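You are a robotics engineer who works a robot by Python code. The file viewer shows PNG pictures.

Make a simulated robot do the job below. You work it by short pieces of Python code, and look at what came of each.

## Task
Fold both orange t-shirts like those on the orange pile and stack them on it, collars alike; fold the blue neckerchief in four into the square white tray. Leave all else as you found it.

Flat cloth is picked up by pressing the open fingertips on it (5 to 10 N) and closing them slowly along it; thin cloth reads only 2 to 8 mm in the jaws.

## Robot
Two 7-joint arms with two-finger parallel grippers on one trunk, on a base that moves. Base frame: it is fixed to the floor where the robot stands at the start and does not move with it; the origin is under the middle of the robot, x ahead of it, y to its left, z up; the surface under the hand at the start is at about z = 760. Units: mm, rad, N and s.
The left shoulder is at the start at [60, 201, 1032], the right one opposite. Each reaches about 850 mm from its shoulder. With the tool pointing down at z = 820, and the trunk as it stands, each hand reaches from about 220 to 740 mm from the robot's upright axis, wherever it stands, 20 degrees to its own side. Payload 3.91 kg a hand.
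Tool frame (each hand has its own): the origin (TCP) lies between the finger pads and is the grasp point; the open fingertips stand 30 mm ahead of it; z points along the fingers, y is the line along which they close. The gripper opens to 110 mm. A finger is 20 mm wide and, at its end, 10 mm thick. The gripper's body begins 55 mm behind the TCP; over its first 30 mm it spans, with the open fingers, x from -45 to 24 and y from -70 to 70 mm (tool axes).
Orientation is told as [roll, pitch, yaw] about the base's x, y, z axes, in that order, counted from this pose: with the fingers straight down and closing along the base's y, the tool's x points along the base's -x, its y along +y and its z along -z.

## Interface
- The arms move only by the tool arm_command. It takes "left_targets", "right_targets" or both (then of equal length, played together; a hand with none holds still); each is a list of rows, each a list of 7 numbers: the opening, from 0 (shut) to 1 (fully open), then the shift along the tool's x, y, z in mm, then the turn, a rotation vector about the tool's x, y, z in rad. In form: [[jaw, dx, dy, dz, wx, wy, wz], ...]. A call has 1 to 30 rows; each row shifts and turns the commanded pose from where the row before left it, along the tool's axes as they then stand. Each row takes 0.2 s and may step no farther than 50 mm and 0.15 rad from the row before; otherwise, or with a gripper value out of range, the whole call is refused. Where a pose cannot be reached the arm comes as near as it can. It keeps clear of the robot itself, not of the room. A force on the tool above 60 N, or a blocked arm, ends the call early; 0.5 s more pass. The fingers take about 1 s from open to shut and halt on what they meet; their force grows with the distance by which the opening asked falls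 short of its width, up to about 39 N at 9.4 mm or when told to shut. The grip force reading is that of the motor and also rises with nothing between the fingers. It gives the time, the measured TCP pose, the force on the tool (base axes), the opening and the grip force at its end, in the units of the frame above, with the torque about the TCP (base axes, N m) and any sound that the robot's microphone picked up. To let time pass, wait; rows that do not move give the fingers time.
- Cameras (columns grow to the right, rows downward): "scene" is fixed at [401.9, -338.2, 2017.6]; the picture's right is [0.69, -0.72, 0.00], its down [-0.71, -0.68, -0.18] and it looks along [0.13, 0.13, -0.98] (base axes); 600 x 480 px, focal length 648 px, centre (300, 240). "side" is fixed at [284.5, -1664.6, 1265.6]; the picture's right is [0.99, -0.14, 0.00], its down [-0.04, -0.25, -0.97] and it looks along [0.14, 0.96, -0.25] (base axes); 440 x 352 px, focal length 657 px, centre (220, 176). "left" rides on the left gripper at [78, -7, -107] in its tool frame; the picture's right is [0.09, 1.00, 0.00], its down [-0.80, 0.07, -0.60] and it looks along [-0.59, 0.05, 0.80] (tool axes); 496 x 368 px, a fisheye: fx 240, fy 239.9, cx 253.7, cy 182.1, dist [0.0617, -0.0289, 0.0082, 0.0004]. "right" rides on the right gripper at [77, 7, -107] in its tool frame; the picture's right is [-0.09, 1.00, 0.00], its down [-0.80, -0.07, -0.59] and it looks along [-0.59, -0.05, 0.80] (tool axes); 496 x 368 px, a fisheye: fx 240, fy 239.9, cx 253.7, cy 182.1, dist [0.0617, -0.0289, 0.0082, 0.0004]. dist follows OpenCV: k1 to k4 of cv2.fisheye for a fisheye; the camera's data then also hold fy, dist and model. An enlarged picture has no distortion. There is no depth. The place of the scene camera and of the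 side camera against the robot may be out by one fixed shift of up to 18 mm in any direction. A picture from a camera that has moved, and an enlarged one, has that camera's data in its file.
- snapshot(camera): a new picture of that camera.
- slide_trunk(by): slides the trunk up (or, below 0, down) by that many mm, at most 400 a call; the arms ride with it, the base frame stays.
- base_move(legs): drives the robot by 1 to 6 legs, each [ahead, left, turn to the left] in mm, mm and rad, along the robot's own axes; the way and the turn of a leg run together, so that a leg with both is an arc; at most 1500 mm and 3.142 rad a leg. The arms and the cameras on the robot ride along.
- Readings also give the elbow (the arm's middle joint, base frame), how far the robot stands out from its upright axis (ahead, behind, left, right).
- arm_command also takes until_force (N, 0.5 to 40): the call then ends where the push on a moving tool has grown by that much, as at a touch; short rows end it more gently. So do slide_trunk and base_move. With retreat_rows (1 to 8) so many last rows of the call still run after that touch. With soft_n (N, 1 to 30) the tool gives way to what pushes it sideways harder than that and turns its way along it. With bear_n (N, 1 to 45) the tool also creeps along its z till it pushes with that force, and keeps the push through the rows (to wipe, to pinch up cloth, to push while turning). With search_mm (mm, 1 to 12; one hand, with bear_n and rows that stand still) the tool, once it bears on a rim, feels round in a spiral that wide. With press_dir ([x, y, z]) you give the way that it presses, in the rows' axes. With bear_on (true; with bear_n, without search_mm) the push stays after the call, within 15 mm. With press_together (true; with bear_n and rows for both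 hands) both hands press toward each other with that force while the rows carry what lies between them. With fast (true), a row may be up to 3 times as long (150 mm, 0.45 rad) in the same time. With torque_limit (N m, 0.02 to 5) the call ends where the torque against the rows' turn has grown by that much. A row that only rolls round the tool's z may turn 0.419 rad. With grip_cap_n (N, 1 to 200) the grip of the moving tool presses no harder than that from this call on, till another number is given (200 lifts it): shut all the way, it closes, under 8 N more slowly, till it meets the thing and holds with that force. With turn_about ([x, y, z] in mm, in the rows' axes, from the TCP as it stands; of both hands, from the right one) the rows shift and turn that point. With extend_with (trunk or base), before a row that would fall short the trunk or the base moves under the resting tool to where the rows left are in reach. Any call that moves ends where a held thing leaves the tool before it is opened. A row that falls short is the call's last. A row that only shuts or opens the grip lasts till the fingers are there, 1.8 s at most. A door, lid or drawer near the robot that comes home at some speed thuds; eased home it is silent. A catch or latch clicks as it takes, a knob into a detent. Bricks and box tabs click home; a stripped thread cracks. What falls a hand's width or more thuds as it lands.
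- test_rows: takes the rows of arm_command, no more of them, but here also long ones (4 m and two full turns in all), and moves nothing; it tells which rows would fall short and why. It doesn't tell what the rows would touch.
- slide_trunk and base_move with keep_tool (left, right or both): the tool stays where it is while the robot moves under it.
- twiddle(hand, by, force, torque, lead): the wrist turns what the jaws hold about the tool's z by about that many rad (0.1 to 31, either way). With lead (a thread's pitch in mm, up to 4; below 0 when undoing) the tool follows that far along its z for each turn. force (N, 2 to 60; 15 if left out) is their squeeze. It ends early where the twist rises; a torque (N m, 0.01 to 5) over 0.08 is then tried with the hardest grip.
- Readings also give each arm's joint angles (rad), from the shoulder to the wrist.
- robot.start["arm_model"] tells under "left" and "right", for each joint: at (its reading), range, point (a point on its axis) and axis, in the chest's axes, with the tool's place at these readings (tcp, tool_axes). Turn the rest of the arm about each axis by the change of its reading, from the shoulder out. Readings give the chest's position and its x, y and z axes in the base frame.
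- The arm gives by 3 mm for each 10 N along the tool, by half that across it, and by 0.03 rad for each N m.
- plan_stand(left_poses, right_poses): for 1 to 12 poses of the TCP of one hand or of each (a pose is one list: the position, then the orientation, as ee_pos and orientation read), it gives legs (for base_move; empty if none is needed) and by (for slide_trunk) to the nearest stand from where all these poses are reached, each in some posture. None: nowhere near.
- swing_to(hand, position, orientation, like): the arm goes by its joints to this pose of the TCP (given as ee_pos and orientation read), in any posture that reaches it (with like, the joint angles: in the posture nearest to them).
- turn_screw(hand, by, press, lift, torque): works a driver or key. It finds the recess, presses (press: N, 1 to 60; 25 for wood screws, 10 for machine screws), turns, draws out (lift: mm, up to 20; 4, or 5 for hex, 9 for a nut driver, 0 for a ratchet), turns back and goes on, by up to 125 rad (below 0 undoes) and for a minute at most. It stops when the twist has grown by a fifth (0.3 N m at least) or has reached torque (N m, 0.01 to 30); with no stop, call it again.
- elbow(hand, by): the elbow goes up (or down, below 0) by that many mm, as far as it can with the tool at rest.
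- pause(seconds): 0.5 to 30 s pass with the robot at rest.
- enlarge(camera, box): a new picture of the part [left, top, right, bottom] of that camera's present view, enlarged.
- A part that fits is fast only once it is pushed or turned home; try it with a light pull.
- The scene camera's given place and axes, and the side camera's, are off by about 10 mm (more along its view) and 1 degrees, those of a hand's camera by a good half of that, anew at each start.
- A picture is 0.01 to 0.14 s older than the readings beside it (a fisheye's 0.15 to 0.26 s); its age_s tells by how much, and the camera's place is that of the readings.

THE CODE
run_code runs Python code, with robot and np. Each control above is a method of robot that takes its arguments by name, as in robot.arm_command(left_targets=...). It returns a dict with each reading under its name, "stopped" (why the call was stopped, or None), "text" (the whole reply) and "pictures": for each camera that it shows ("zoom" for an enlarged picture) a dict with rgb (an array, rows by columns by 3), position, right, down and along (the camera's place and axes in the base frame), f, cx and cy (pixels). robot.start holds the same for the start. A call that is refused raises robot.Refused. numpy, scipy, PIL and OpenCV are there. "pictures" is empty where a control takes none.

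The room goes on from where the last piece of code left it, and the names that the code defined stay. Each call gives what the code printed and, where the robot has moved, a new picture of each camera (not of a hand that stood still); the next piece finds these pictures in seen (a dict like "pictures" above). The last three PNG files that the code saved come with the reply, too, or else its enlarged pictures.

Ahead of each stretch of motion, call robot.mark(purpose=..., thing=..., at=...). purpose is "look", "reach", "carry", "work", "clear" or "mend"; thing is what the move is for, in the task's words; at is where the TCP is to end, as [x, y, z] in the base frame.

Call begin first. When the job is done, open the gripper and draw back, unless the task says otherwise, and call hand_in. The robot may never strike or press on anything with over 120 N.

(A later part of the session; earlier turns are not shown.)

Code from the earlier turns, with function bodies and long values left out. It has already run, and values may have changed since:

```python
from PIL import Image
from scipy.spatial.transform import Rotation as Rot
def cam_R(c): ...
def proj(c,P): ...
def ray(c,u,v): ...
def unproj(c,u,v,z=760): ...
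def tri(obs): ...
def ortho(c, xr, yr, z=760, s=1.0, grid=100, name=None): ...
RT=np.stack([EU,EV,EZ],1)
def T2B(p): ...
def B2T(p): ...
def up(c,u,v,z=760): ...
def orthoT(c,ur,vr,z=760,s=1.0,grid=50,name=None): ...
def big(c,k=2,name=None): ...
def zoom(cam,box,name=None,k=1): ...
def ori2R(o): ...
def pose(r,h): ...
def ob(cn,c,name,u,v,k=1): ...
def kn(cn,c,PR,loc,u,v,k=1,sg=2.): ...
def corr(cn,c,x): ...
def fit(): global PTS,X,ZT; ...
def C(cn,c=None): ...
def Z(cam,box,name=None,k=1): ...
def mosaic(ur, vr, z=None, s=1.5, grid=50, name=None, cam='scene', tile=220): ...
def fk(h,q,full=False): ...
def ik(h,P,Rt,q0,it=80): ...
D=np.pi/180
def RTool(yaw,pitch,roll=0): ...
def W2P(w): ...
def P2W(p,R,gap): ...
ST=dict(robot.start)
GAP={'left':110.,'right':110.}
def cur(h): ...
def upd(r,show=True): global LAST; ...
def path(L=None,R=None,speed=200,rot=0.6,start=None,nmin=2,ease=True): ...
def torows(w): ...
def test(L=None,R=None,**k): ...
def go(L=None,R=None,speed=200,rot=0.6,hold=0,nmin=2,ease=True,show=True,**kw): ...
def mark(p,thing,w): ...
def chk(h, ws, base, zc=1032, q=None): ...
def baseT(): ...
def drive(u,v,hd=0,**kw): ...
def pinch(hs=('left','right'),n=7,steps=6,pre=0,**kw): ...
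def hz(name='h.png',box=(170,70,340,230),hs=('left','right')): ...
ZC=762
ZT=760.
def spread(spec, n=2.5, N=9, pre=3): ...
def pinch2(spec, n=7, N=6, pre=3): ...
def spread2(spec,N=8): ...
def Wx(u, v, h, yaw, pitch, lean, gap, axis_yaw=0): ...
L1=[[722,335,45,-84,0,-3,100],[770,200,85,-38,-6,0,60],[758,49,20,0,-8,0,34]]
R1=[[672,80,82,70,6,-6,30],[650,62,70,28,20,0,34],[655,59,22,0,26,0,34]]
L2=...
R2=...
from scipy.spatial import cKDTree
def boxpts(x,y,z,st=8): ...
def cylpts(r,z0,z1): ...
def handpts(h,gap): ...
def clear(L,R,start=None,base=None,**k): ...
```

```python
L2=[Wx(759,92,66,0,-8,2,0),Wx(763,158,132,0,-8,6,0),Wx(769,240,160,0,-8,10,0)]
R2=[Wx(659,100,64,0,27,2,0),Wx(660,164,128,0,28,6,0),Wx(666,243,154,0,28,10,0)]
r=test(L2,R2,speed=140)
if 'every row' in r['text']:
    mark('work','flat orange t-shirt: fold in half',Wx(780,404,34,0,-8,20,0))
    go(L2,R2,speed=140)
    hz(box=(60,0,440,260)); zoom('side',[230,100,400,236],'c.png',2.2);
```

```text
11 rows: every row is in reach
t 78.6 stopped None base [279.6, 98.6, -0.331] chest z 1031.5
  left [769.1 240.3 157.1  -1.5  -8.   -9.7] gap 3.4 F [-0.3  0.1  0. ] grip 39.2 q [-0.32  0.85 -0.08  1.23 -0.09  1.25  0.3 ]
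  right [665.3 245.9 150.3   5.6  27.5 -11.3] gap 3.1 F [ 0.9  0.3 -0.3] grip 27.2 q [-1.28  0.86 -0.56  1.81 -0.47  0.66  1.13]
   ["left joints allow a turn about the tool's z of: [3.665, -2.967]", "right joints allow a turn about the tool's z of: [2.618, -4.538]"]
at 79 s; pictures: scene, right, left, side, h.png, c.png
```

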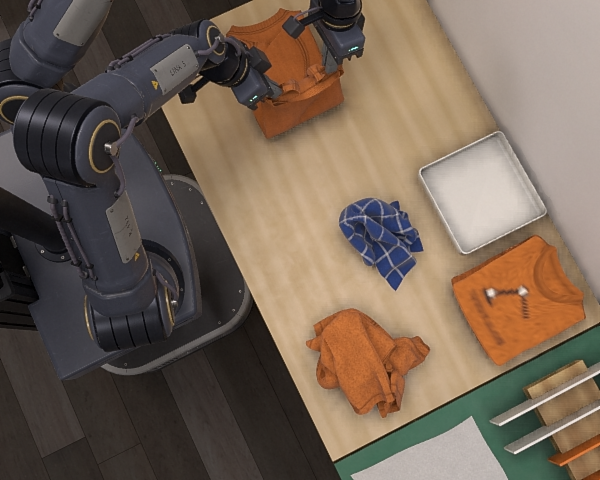

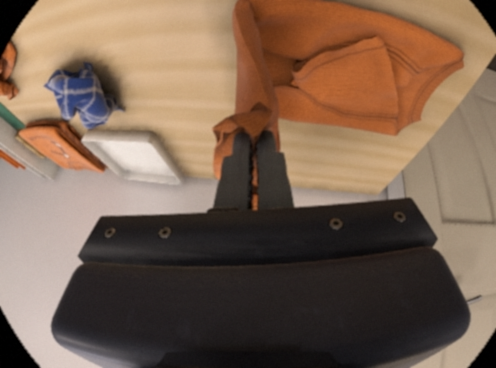

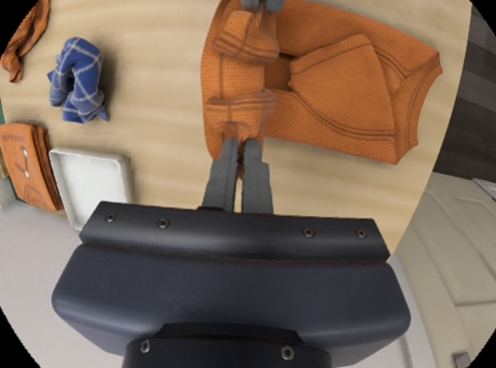

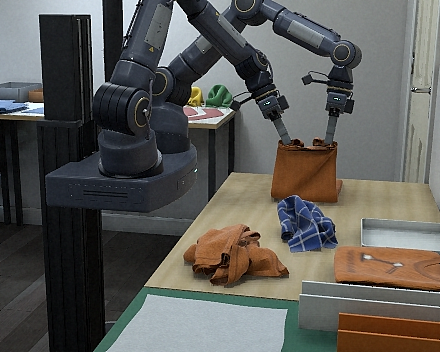

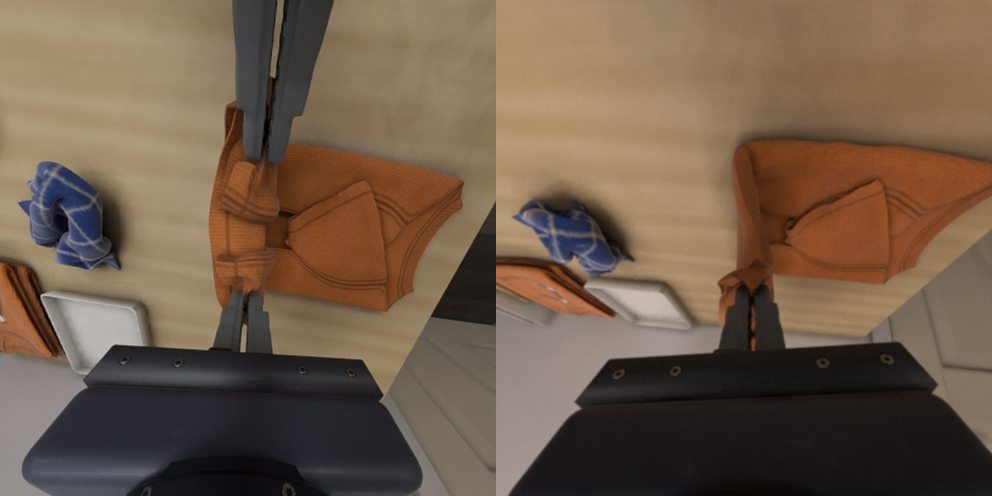

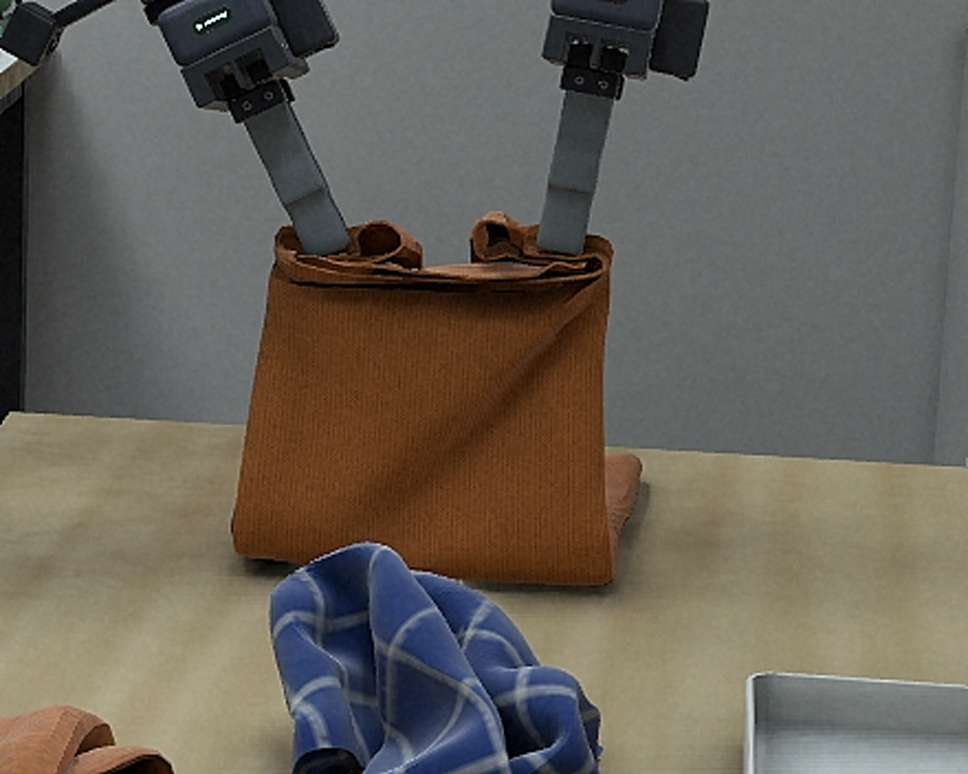

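```python
L3=[Wx(773,315,132,0,-8,22,0),Wx(776,365,80,0,-8,34,0),Wx(777,384,36,0,-8,42,0)]
R3=[Wx(673,316,126,0,28,22,0),Wx(677,364,78,0,28,34,0),Wx(678,383,38,0,28,42,0)]
r=test(L3,R3,speed=140); clear(L3,R3)
if 'every row' in r['text']:
    go(L3,R3,speed=140)
    hz(box=(60,0,440,260)); zoom('side',[255,140,375,236],'c.png',2.2); mosaic((550,950),(150,520),z=ZC+10,name='a.png',s=2)
```

```text
9 rows: every row is in reach
hand-hand [41 40 38 37 36 35 34 33]
arms [40 39 35 22 12  6  8 12]
ik err 0.0 lowest body 71.0 max u 864.0
t 80.8 stopped None base [279.6, 98.6, -0.331] chest z 1031.5
  left [775.8 384.7  35.9  -5.1  -5.9 -42.2] gap 3.4 F [ 0.3 -0.2  0.2] grip 38.9 q [ 0.38  1.02  0.13  1.19  0.22  1.19 -0.43]
  right [678.4 382.2  37.5  19.4  20.5 -45.6] gap 3.1 F [-0.2 -0.1 -0.3] grip 26.7 q [-1.22  1.7  -0.47  0.74 -0.43  1.45  1.03]
   ["left joints allow a turn about the tool's z of: [3.142, -1.745]", "right joints allow a turn about the tool's z of: [1.222, -4.189]"]
at 81 s; pictures: scene, right, left, side, h.png, c.png, a.png
```

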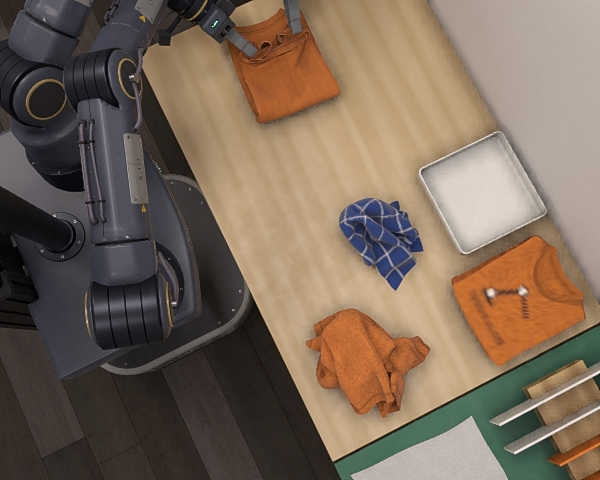

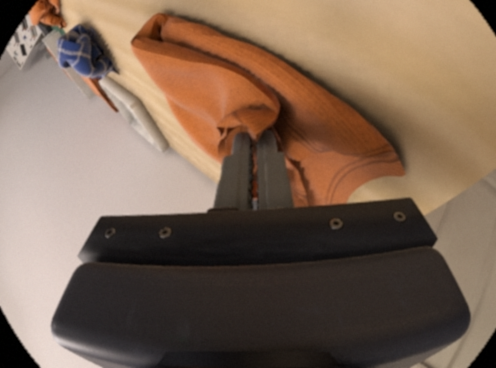

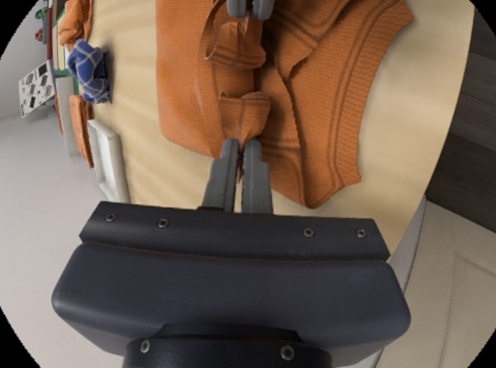

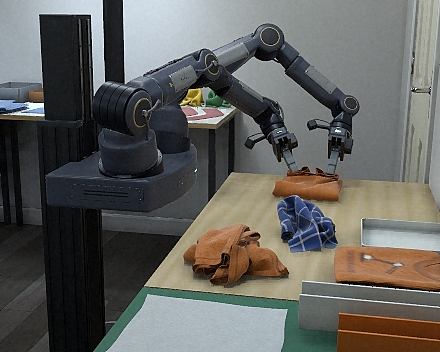

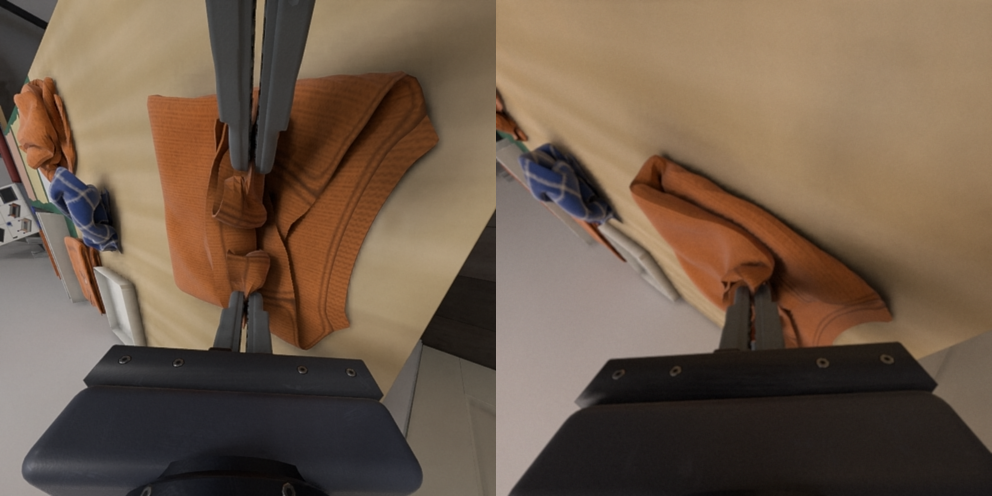

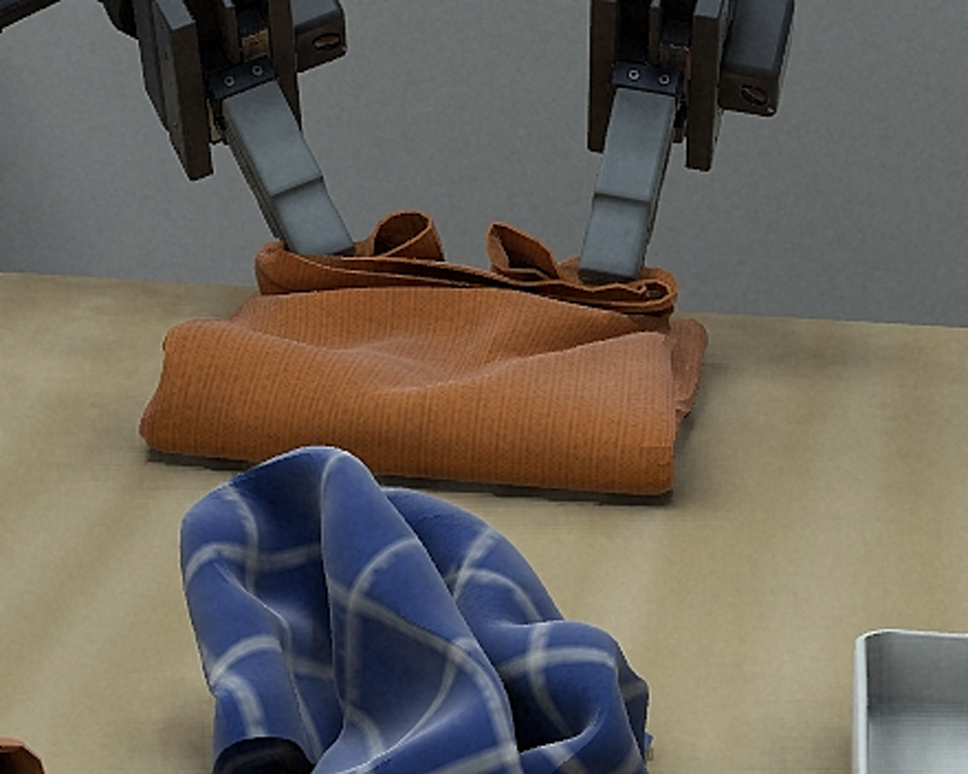

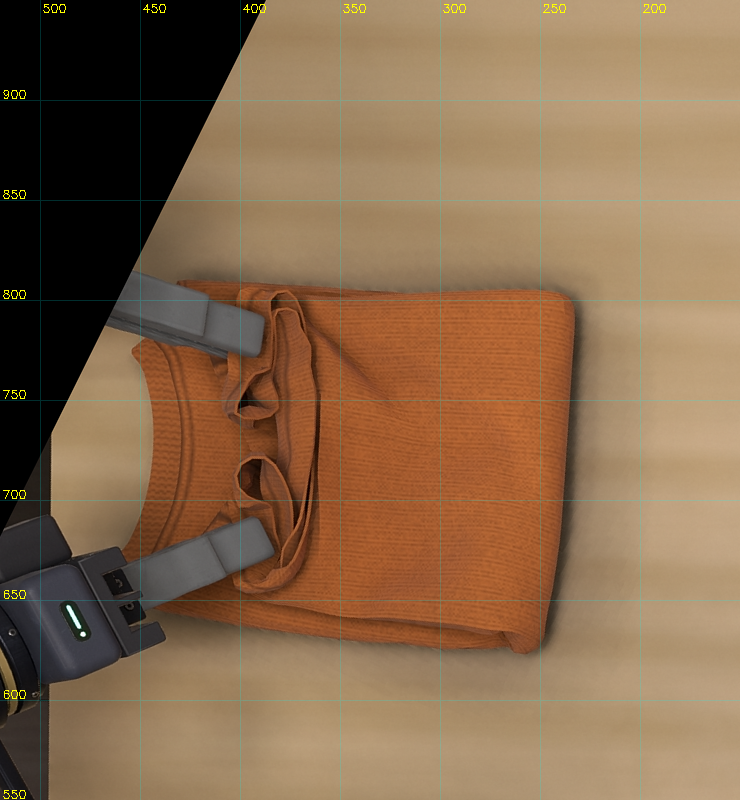

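```python
mark('clear','flat orange t-shirt',Wx(776,405,60,0,-8,25,20))
L=[Wx(776,392,30,0,-8,42,0),Wx(776,398,34,0,-8,38,22)];R=[Wx(678,391,32,0,28,42,0),Wx(678,397,36,0,28,38,22)]
go(L,R,speed=80,hold=1,show=False)
L=[Wx(775,408,62,0,-8,26,22),Wx(770,365,72,0,-8,8,10),Wx(766,330,45,0,-8,-5,0),Wx(765,334,16,0,-8,-5,0)]
R=[Wx(677,407,64,0,28,26,22),Wx(675,366,74,0,28,8,10),Wx(674,332,48,0,28,-5,0),Wx(674,336,20,0,28,-5,0)]
r=test(L,R)
if 'every row' in r['text']:
    mark('work','flat orange t-shirt: smooth the hem',L[-1])
    go(L,R,speed=170)
    r=upd(robot.arm_command(left_targets=[[0,0,0,0,0,0,0]]*5,right_targets=[[0,0,0,0,0,0,0]]*5,bear_n=3.5))
    hz(box=(100,20,400,240))
```

```text
9 rows: every row is in reach
t 84.8 stopped None base [279.6, 98.6, -0.333] chest z 1031.5
  left [764.8 333.4  16.4   0.9  -8.2   5.1] gap 0.0 F [ 0.1 -0.1  0.9] grip 30.3 q [-0.28  1.04 -0.25  1.34 -0.23  1.    0.3 ]
  right [673.9 335.4  20.3  -2.9  27.8   5.9] gap 0.0 F [ 0.5 -0.   0.3] grip 28.9 q [-1.22  1.23 -0.5   1.7  -0.36  0.22  1.33]
   ["left joints allow a turn about the tool's z of: [3.665, -1.047]", "right joints allow a turn about the tool's z of: [2.793, -5.061]"]
t 86.4 stopped None base [279.6, 98.6, -0.331] chest z 1031.5
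  left [764.3 334.   13.4   0.9  -8.1   5.1] gap 0.0 F [ 0.5 -0.2  2. ] grip 30.6 q [-0.27  1.04 -0.25  1.34 -0.23  0.99  0.3 ]
  right [675.7 336.   15.8  -2.8  27.8   5.8] gap 0.0 F [-0.3 -0.1  1.5] grip 28.6 q [-1.21  1.24 -0.5   1.69 -0.36  0.22  1.33]
   ["left joints allow a turn about the tool's z of: [3.665, -1.047]", "right joints allow a turn about the tool's z of: [2.793, -5.061]"]
at 86 s; pictures: scene, right, left, side, h.png
```

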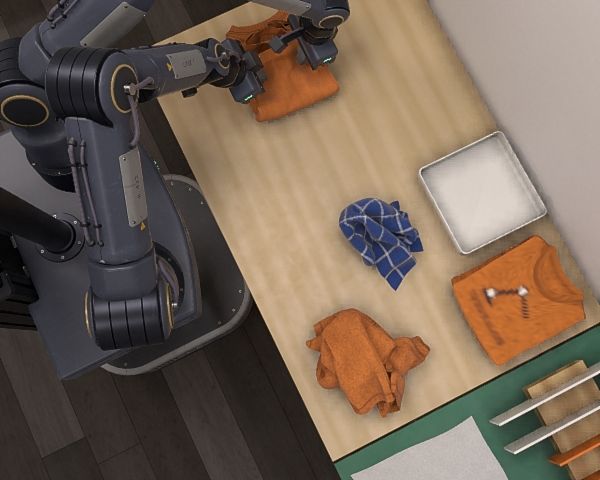

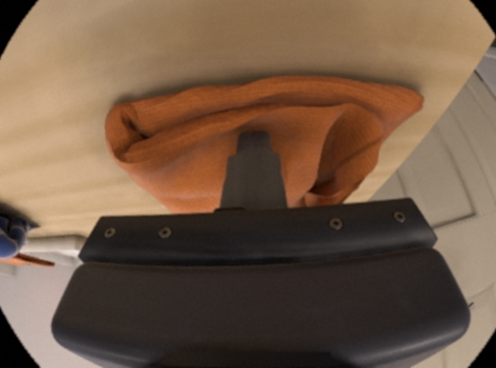

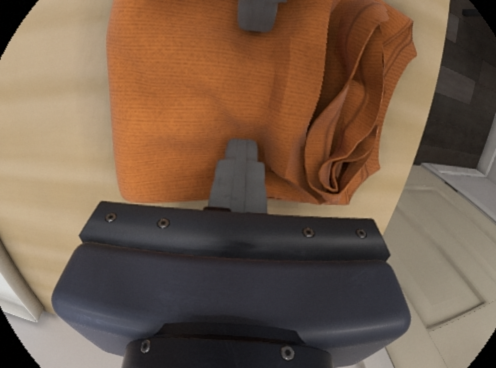

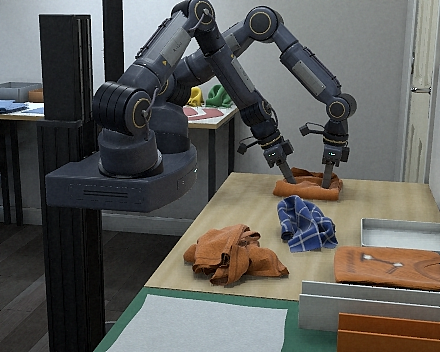

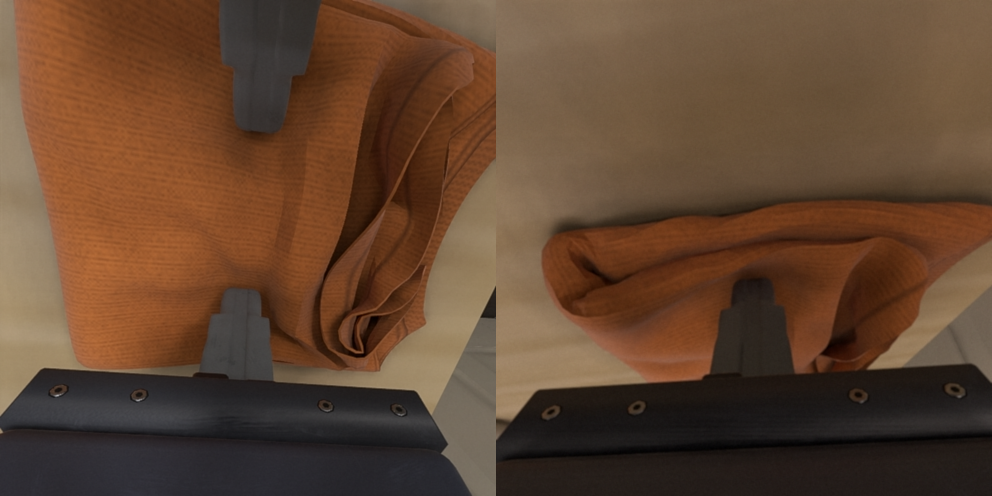

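```python
N=8; gs=np.linspace(0,108,N+1)[1:]
rows=[[0,0,0,1.3,0,0,0]]+[[float(gs[min(i,N-1)]/110),0,6.75 if i>0 else 0.3,0,0,0,0] for i in range(N+1)]
r=upd(robot.arm_command(left_targets=rows,right_targets=rows)); GAP['left']=GAP['right']=108
hz(box=(60,0,440,260)); zoom('side',[255,140,375,236],'c.png',2.2); mosaic((550,950),(150,520),z=ZC+10,name='a.png',s=2);
```

```text
t 89.2 stopped None base [279.6, 98.6, -0.333] chest z 1031.5
  left [764.3 388.7  16.9   0.9  -7.9   4.8] gap 108.1 F [-0.1 -0.8  2.9] grip 0.0 q [-0.18  0.99 -0.27  1.37 -0.25  0.96  0.21]
  right [676.8 390.4  19.5  -2.6  27.7   5.4] gap 108.1 F [-0.3 -0.6  1.8] grip 0.0 q [-1.22  1.3  -0.45  1.5  -0.32  0.38  1.33]
   ["left joints allow a turn about the tool's z of: [3.665, -0.698]", "right joints allow a turn about the tool's z of: [1.396, -4.887]"]
at 89 s; pictures: scene, right, left, side, h.png, c.png, a.png
```

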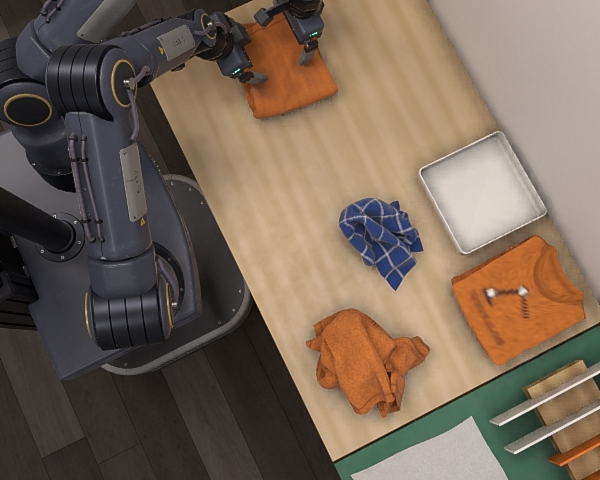

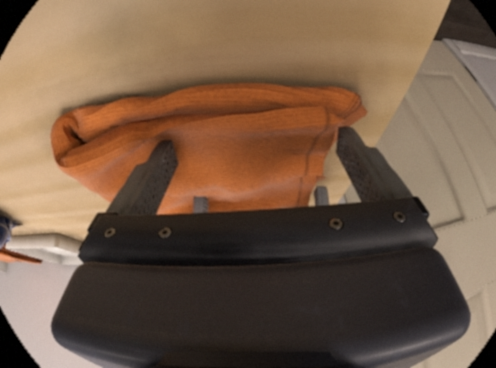

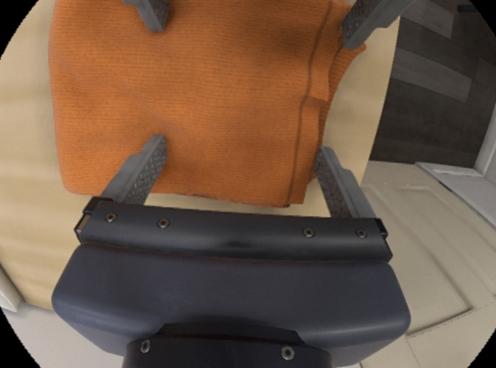

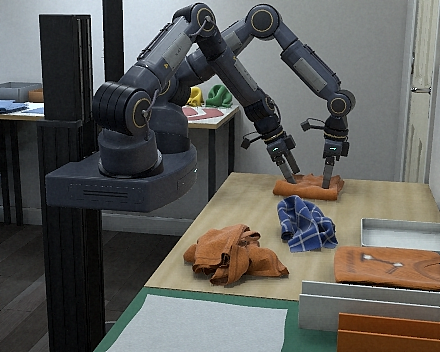

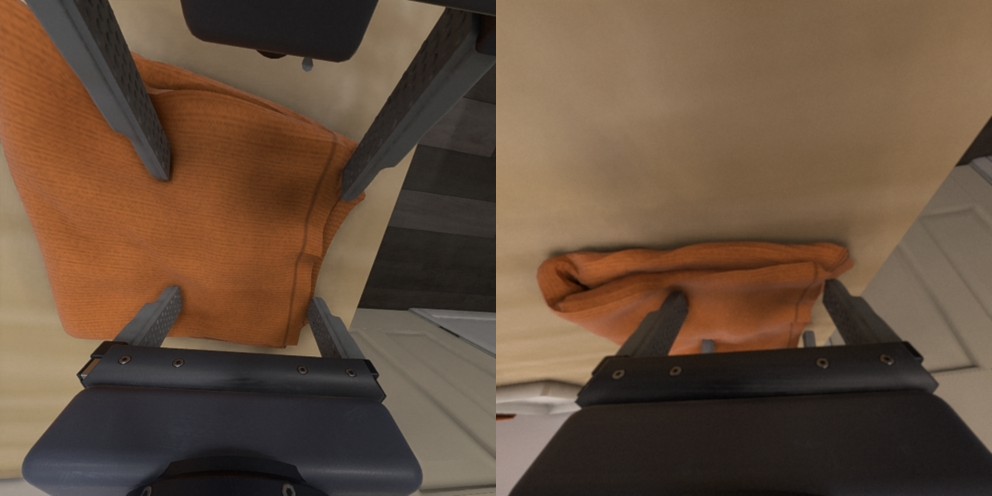

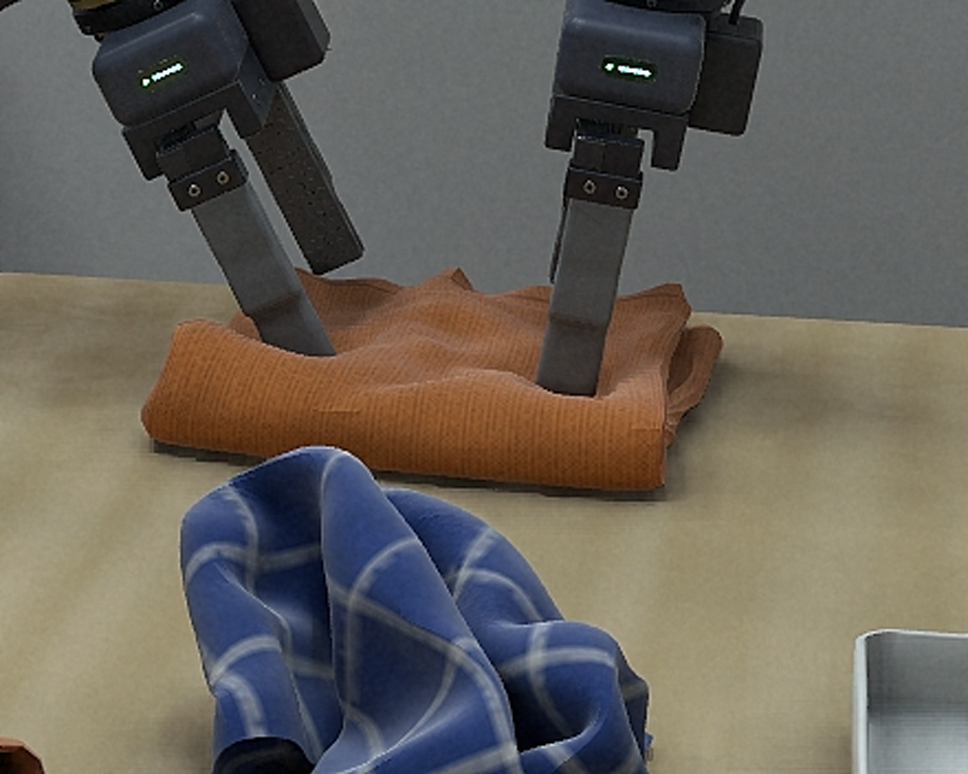

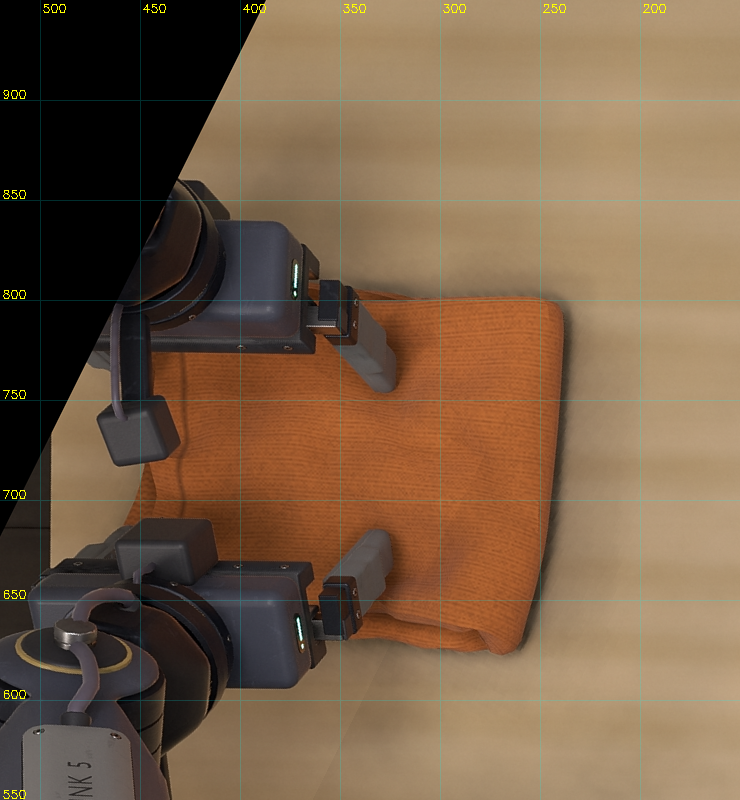

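```python
def pair(c,psi,lean,gap,half=48,pl=-8,pr=28,dl=0,dr=3):
    e=np.array([np.cos(psi*D),np.sin(psi*D)])
    l=np.array(c[:2])+half*e; r=np.array(c[:2])-half*e
    return Wx(l[0],l[1],c[2]+dl,psi,pl,lean,gap,psi),Wx(r[0],r[1],c[2]+dr,psi,pr,lean,gap,psi)
def pairs(lst,**k):
    x=[pair(*a,**k) for a in lst]; return [a for a,b in x],[b for a,b in x]
L,R=pairs([((720,380,48),0,-5,100),((716,300,62),-4,-6,58),((714,261,44),-5.5,-7,43),((714,261,15),-5.5,-7,43)])
r=test(L,R); clear(L,R)
if 'every row' in r['text']:
    mark('reach','folded orange t-shirt',L[-1])
    go(L,R,speed=170)
    hz(box=(100,20,400,240)); zoom('side',[255,140,375,236],'c.png',2.2); mosaic((550,950),(150,520),z=ZC+10,name='a.png',s=2)
```

```text
6 rows: every row is in reach
hand-hand [22 27 30 30 30 30 30]
arms [ 8 10 17 23 29 25 18]
ik err 0.0 lowest body 81.0 max u 853.0
t 91.5 stopped None base [279.6, 98.6, -0.333] chest z 1031.5
  left [761.  256.1  14.1  -4.4  -8.3   7.2] gap 42.5 F [-0.   0.3  0.4] grip 0.0 q [-0.41  1.13 -0.23  1.26 -0.25  1.04  0.38]
  right [666.1 266.   17.1  -9.1  27.9   8.2] gap 42.5 F [ 0.1 -0.1  0.3] grip 0.0 q [-1.23  1.18 -0.6   1.92 -0.31  0.04  1.34]
   ["left joints allow a turn about the tool's z of: [3.84, -0.873]", "right joints allow a turn about the tool's z of: [3.316, -5.411]"]
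at 92 s; pictures: scene, right, left, side, h.png, c.png, a.png
```

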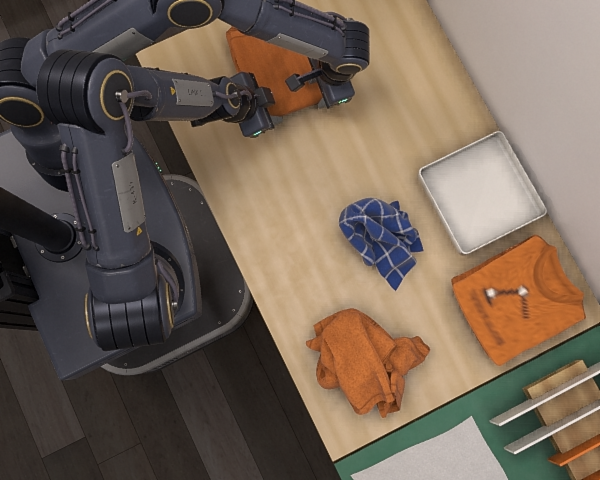

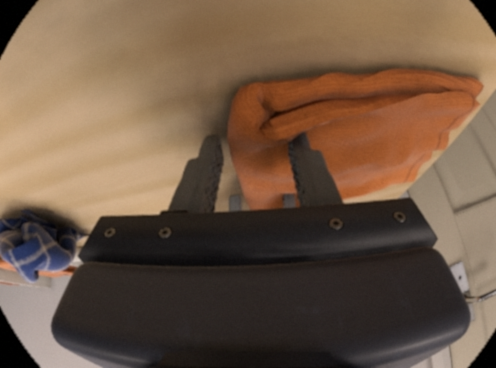

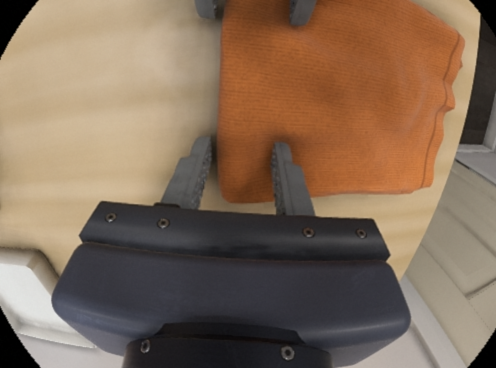

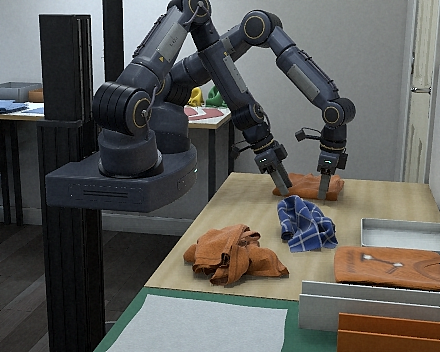

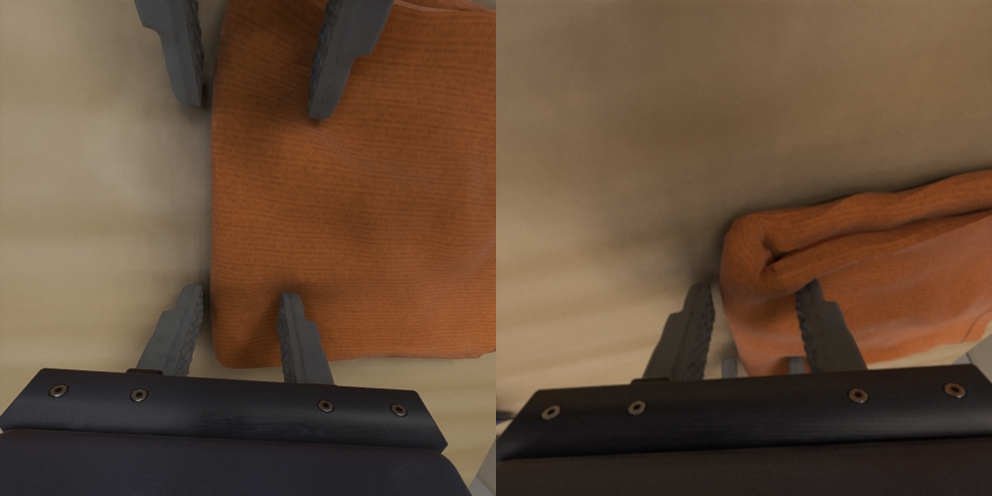

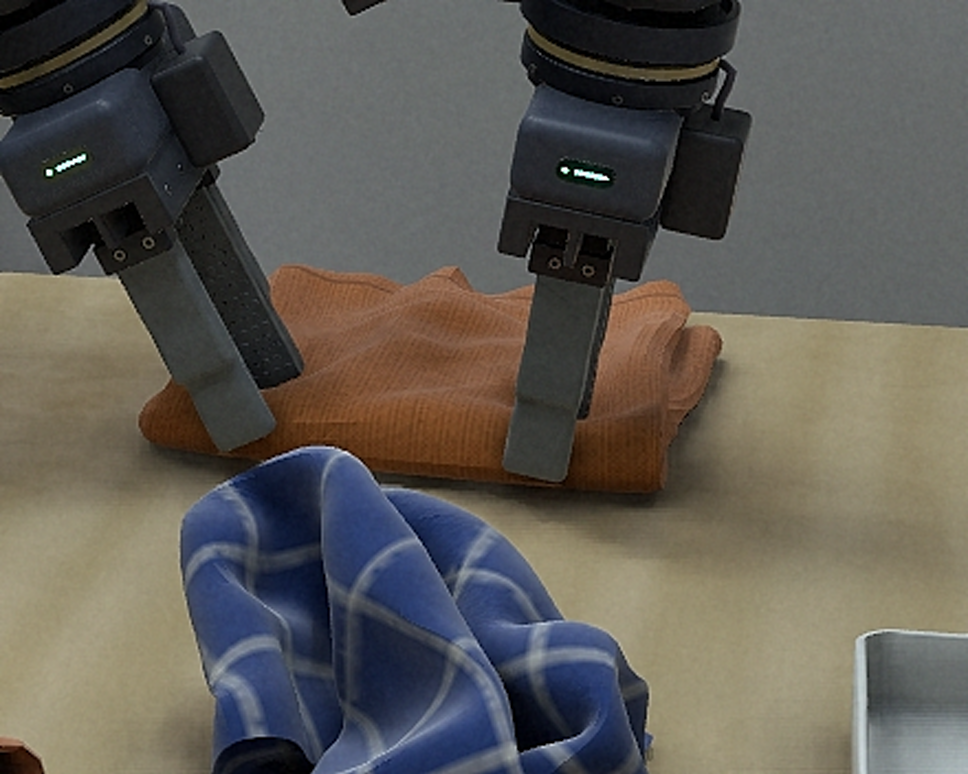

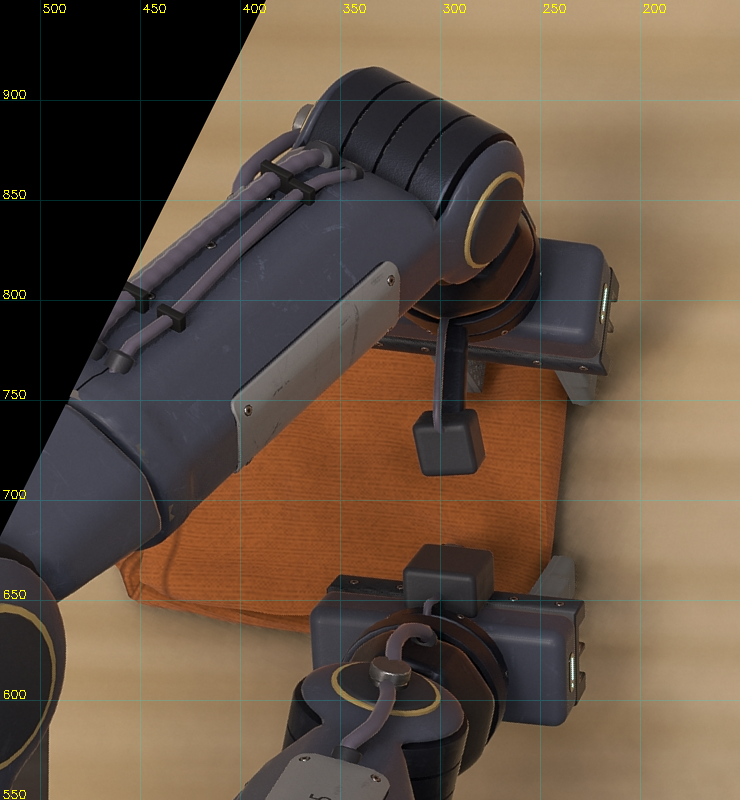

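```python
L,R=pairs([((714,262,8.5),-5.5,-7,43)])
go(L,R,speed=60,show=False)
mark('work','folded orange t-shirt: grip its folded edge',pairs([((716,281,10),-5.5,-7,0)])[0][0])
pinch2({'left':1,'right':1},n=5,N=7)
hz(box=(130,40,370,230)); zoom('side',[255,140,375,236],'c.png',2.2);
```

```text
t 95.7 stopped None base [279.6, 98.6, -0.331] chest z 1031.5
  left [763.8 277.5   8.4  -4.7  -8.    7. ] gap 8.5 F [-0.9 -1.1  4.2] grip 10.0 q [-0.38  1.12 -0.24  1.29 -0.26  1.01  0.34]
  right [670.5 286.7  11.7  -9.7  27.9   8.2] gap 6.8 F [ 0.8 -1.3  4.9] grip 33.5 q [-1.23  1.22 -0.58  1.84 -0.29  0.09  1.36]
   ["left joints allow a turn about the tool's z of: [3.84, -0.698]", "right joints allow a turn about the tool's z of: [2.967, -5.236]"]
at 96 s; pictures: scene, right, left, side, h.png, c.png
```

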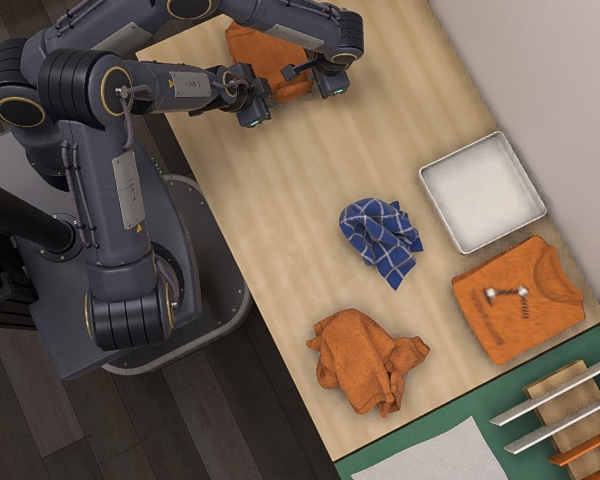

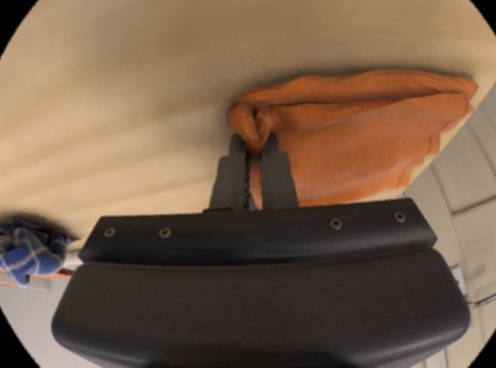

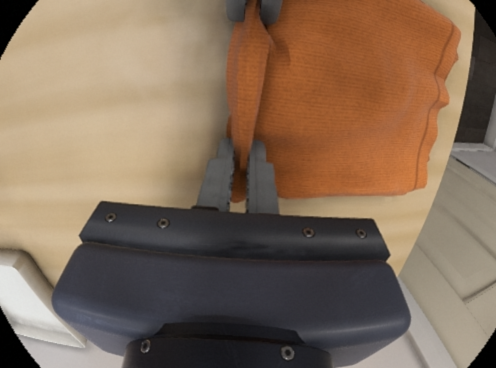

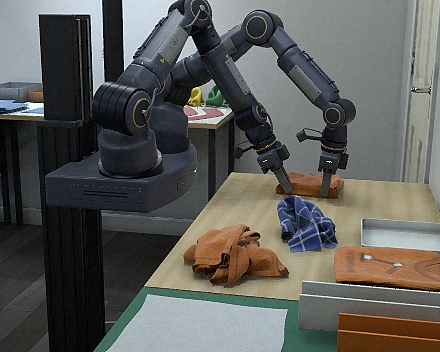

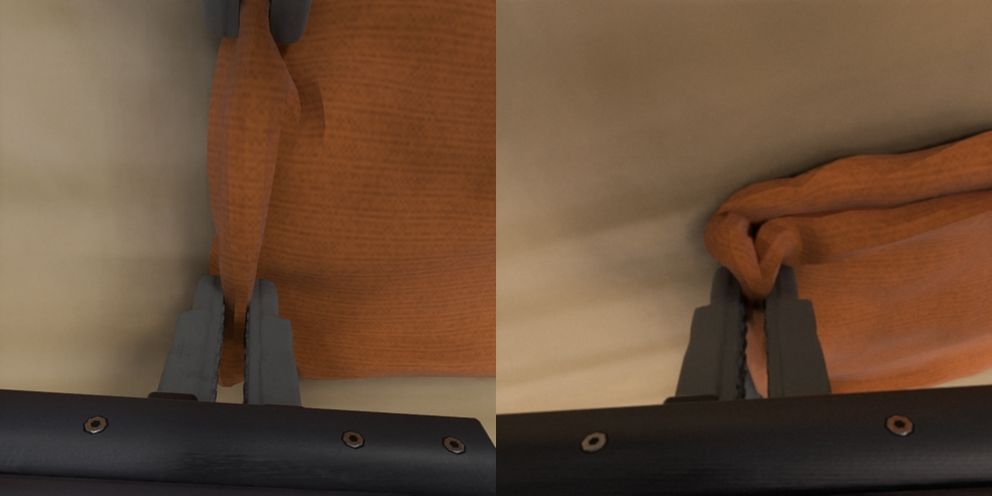

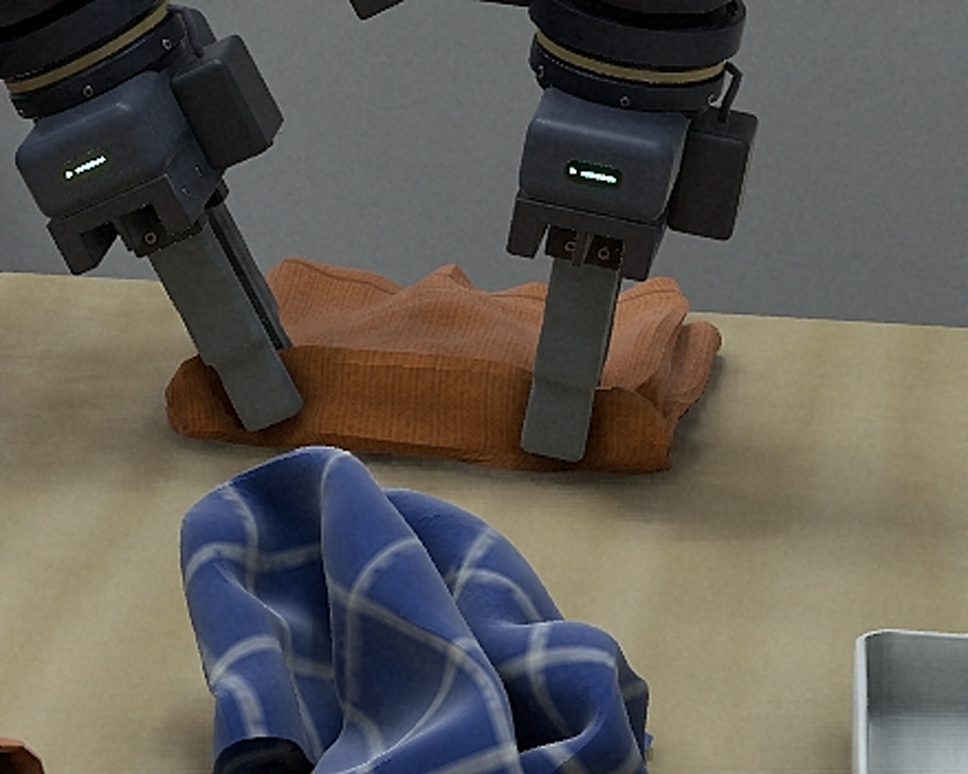

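```python
L,R=pairs([((718,290,60),-5.5,-3,0),((720,315,150),-3,6,0),((722,290,245),12,16,0),((735,180,290),45,28,0),((770,60,300),76,38,0),((800,-15,300),90,44,0)])
r=test(L,R,speed=170); clear(L,R)
b=(232,-80,0)
LP,RP=pairs([((800,-280,300),90,44,0),((1000,-287,235),90,48,0),((930,-287,170),90,55,0),((840,-287,50),90,62,0)])
ql=chk('left',L,baseT())[-1]; qr=chk('right',R,baseT())[-1]
chk('left',LP,b,q=ql);chk('right',RP,b,q=qr);
```

```text
22 rows: every row is in reach
hand-hand [28 29 30 30 30 29 29 30 30 30 30 30 30 30 30 29 29 30 30 30 30]
arms [13 18 26 28 23  8  5 16 37 62 85 85 85 86 85 85 85 85 86 85 85]
ik err 0.0 lowest body 74.0 max u 855.0
left [766. 285.  60.  -5.  -8.   3.] err 0 0.00 [-0.34  1.01 -0.2   1.28 -0.23  1.1   0.27] elbow [ 559.  359. 1234.] wrist [ 797.  270. 1052.]
left [768. 312. 150.  -4.  -8.  -6.] err 0 0.00 [-0.25  0.82 -0.14  1.26 -0.13  1.26  0.16] elbow [ 528.  411. 1271.] wrist [ 802.  335. 1141.]
left [769. 300. 245.  10.  -8. -16.] err 0 0.00 [-0.24  0.66 -0.12  1.21  0.04  1.37  0.33] elbow [ 491.  434. 1300.] wrist [ 788.  370. 1229.]
left [769. 214. 290.  41.  -7. -28.] err 0 0.00 [-0.46  0.5  -0.18  1.46  0.14  0.95  0.95] elbow [ 434.  423. 1336.] wrist [ 715.  314. 1256.]
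left [782. 107. 300.  71.  -6. -38.] err 0 0.00 [-1.    0.63 -0.52  1.53 -0.08  0.56  1.87] elbow [ 397.  324. 1346.] wrist [ 650.  173. 1243.]
left [800.  33. 300.  84.  -6. -44.] err 0 0.00 [-1.23  0.92 -0.75  1.32 -0.11  0.59  2.31] elbow [ 379.  218. 1311.] wrist [ 638.   66. 1227.]
right [670. 295.  63.  -7.  28.   3.] err 0 0.00 [-1.24  1.1  -0.56  1.78 -0.32  0.33  1.3 ] elbow [ 388.  201. 1273.] wrist [ 559.  294. 1030.]
right [672. 318. 153.   0.  28.  -7.] err 0 0.00 [-1.27  0.99 -0.51  1.57 -0.35  0.76  1.17] elbow [ 373.  175. 1299.] wrist [ 563.  345. 1119.]
right [675. 280. 248.  20.  27. -18.] err 0 0.00 [-1.28  0.76 -0.5   1.59 -0.49  0.94  0.83] elbow [ 357.  111. 1339.] wrist [ 555.  313. 1208.]
right [701. 146. 293.  59.  24. -31.] err 0 0.00 [-1.13  0.3  -0.53  1.95 -0.78  0.66  0.18] elbow [ 333.  -41. 1367.] wrist [ 554.  137. 1236.]
right [758.  13. 303.  94.  22. -42.] err 0 0.00 [-0.35  0.12 -0.31  1.92  0.16  0.42 -1.69] elbow [ 328. -117. 1353.] wrist [ 608.  -63. 1226.]
right [800. -63. 303. 110.  20. -48.] err 0 0.00 [ 0.05  0.25 -0.22  1.67  0.68  0.72 -2.55] elbow [ 374. -131. 1339.] wrist [ 656. -173. 1212.]
left [ 800. -232.  300.   84.   -6.  -44.] err 0 0.00 [-1.23  0.92 -0.75  1.33 -0.11  0.59  2.31] elbow [ 379.  -47. 1311.] wrist [ 638. -199. 1227.]
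left [1000. -239.  235.   84.   -5.  -48.] err 0 0.00 [-0.67  1.44 -0.59  0.34 -0.05  0.79  2.14] elbow [ 553.  -57. 1146.] wrist [ 827. -206. 1151.]
left [ 930. -239.  170.   83.   -5.  -55.] err 0 0.00 [-0.99  1.36 -0.81  1.08 -0.1   0.23  2.42] elbow [ 472. -112. 1194.] wrist [ 739. -206. 1063.]
left [ 840. -239.   50.   83.   -4.  -62.] err 0 0.00 [-1.34  1.77 -1.07  1.44  0.14 -0.14  2.76] elbow [ 367. -203. 1080.] wrist [ 635. -206.  919.]
right [ 800. -328.  303.  110.   20.  -48.] err 0 0.00 [ 0.05  0.25 -0.22  1.67  0.68  0.72 -2.55] elbow [ 374. -396. 1339.] wrist [ 656. -438. 1212.]
right [1000. -335.  238.  112.   18.  -52.] err 0 0.00 [ 0.12  0.9  -0.22  0.88  0.78  0.82 -2.51] elbow [ 552. -382. 1221.] wrist [ 846. -445. 1137.]
right [ 930. -335.  173.  114.   16.  -58.] err 0 0.00 [ 0.55  0.79  0.4   1.4   0.75  0.38 -2.97] elbow [ 495. -480. 1213.] wrist [ 760. -445. 1052.]
right [ 840. -335.   53.  115.   13.  -65.] err 0 0.00 [ 1.17  1.23  1.01  1.74  0.02 -0.01 -2.97] elbow [ 415. -594. 1039.] wrist [ 657. -445.  910.]
at 96 s; pictures: scene, side
```

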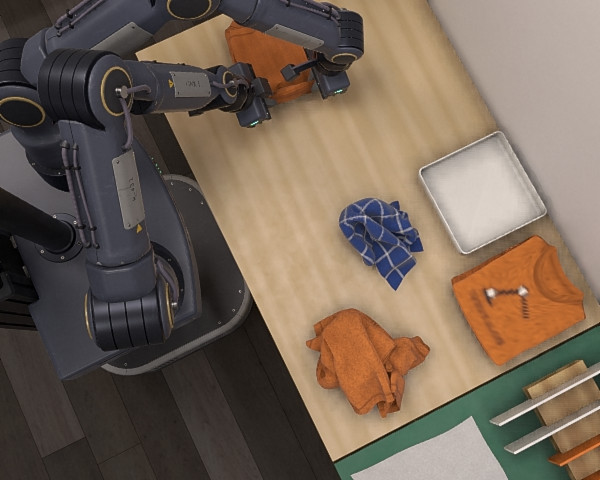

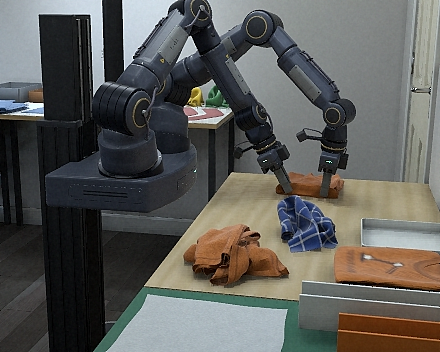

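```python
mark('carry','folded orange t-shirt',LP[-1])
go(L,R,speed=170)
zoom('side',[230,20,420,200],'c.png',2.2)
zk=Z('scene',[470,340,600,480],'a.png',1.5); zk2=Z('side',[280,260,440,352],'b.png',2)
```

```text
t 101.3 stopped None base [279.6, 98.6, -0.333] chest z 1032.0
  left [798.4  33.2 297.7  84.3  -5.4 -44.5] gap 8.2 F [ 0.   0.  -0.3] grip 7.6 q [-1.26  0.92 -0.77  1.36 -0.11  0.57  2.31]
  right [802.1 -61.6 301.1 110.3  19.9 -47.4] gap 6.5 F [-0.   0.7 -0.2] grip 33.2 q [ 0.13  0.24 -0.11  1.68  0.64  0.7  -2.52]
   ["left joints allow a turn about the tool's z of: [5.934, -1.396]", "right joints allow a turn about the tool's z of: [5.76, -0.524]"]
at 103 s; pictures: scene, right, left, side, c.png, a.png, b.png
```

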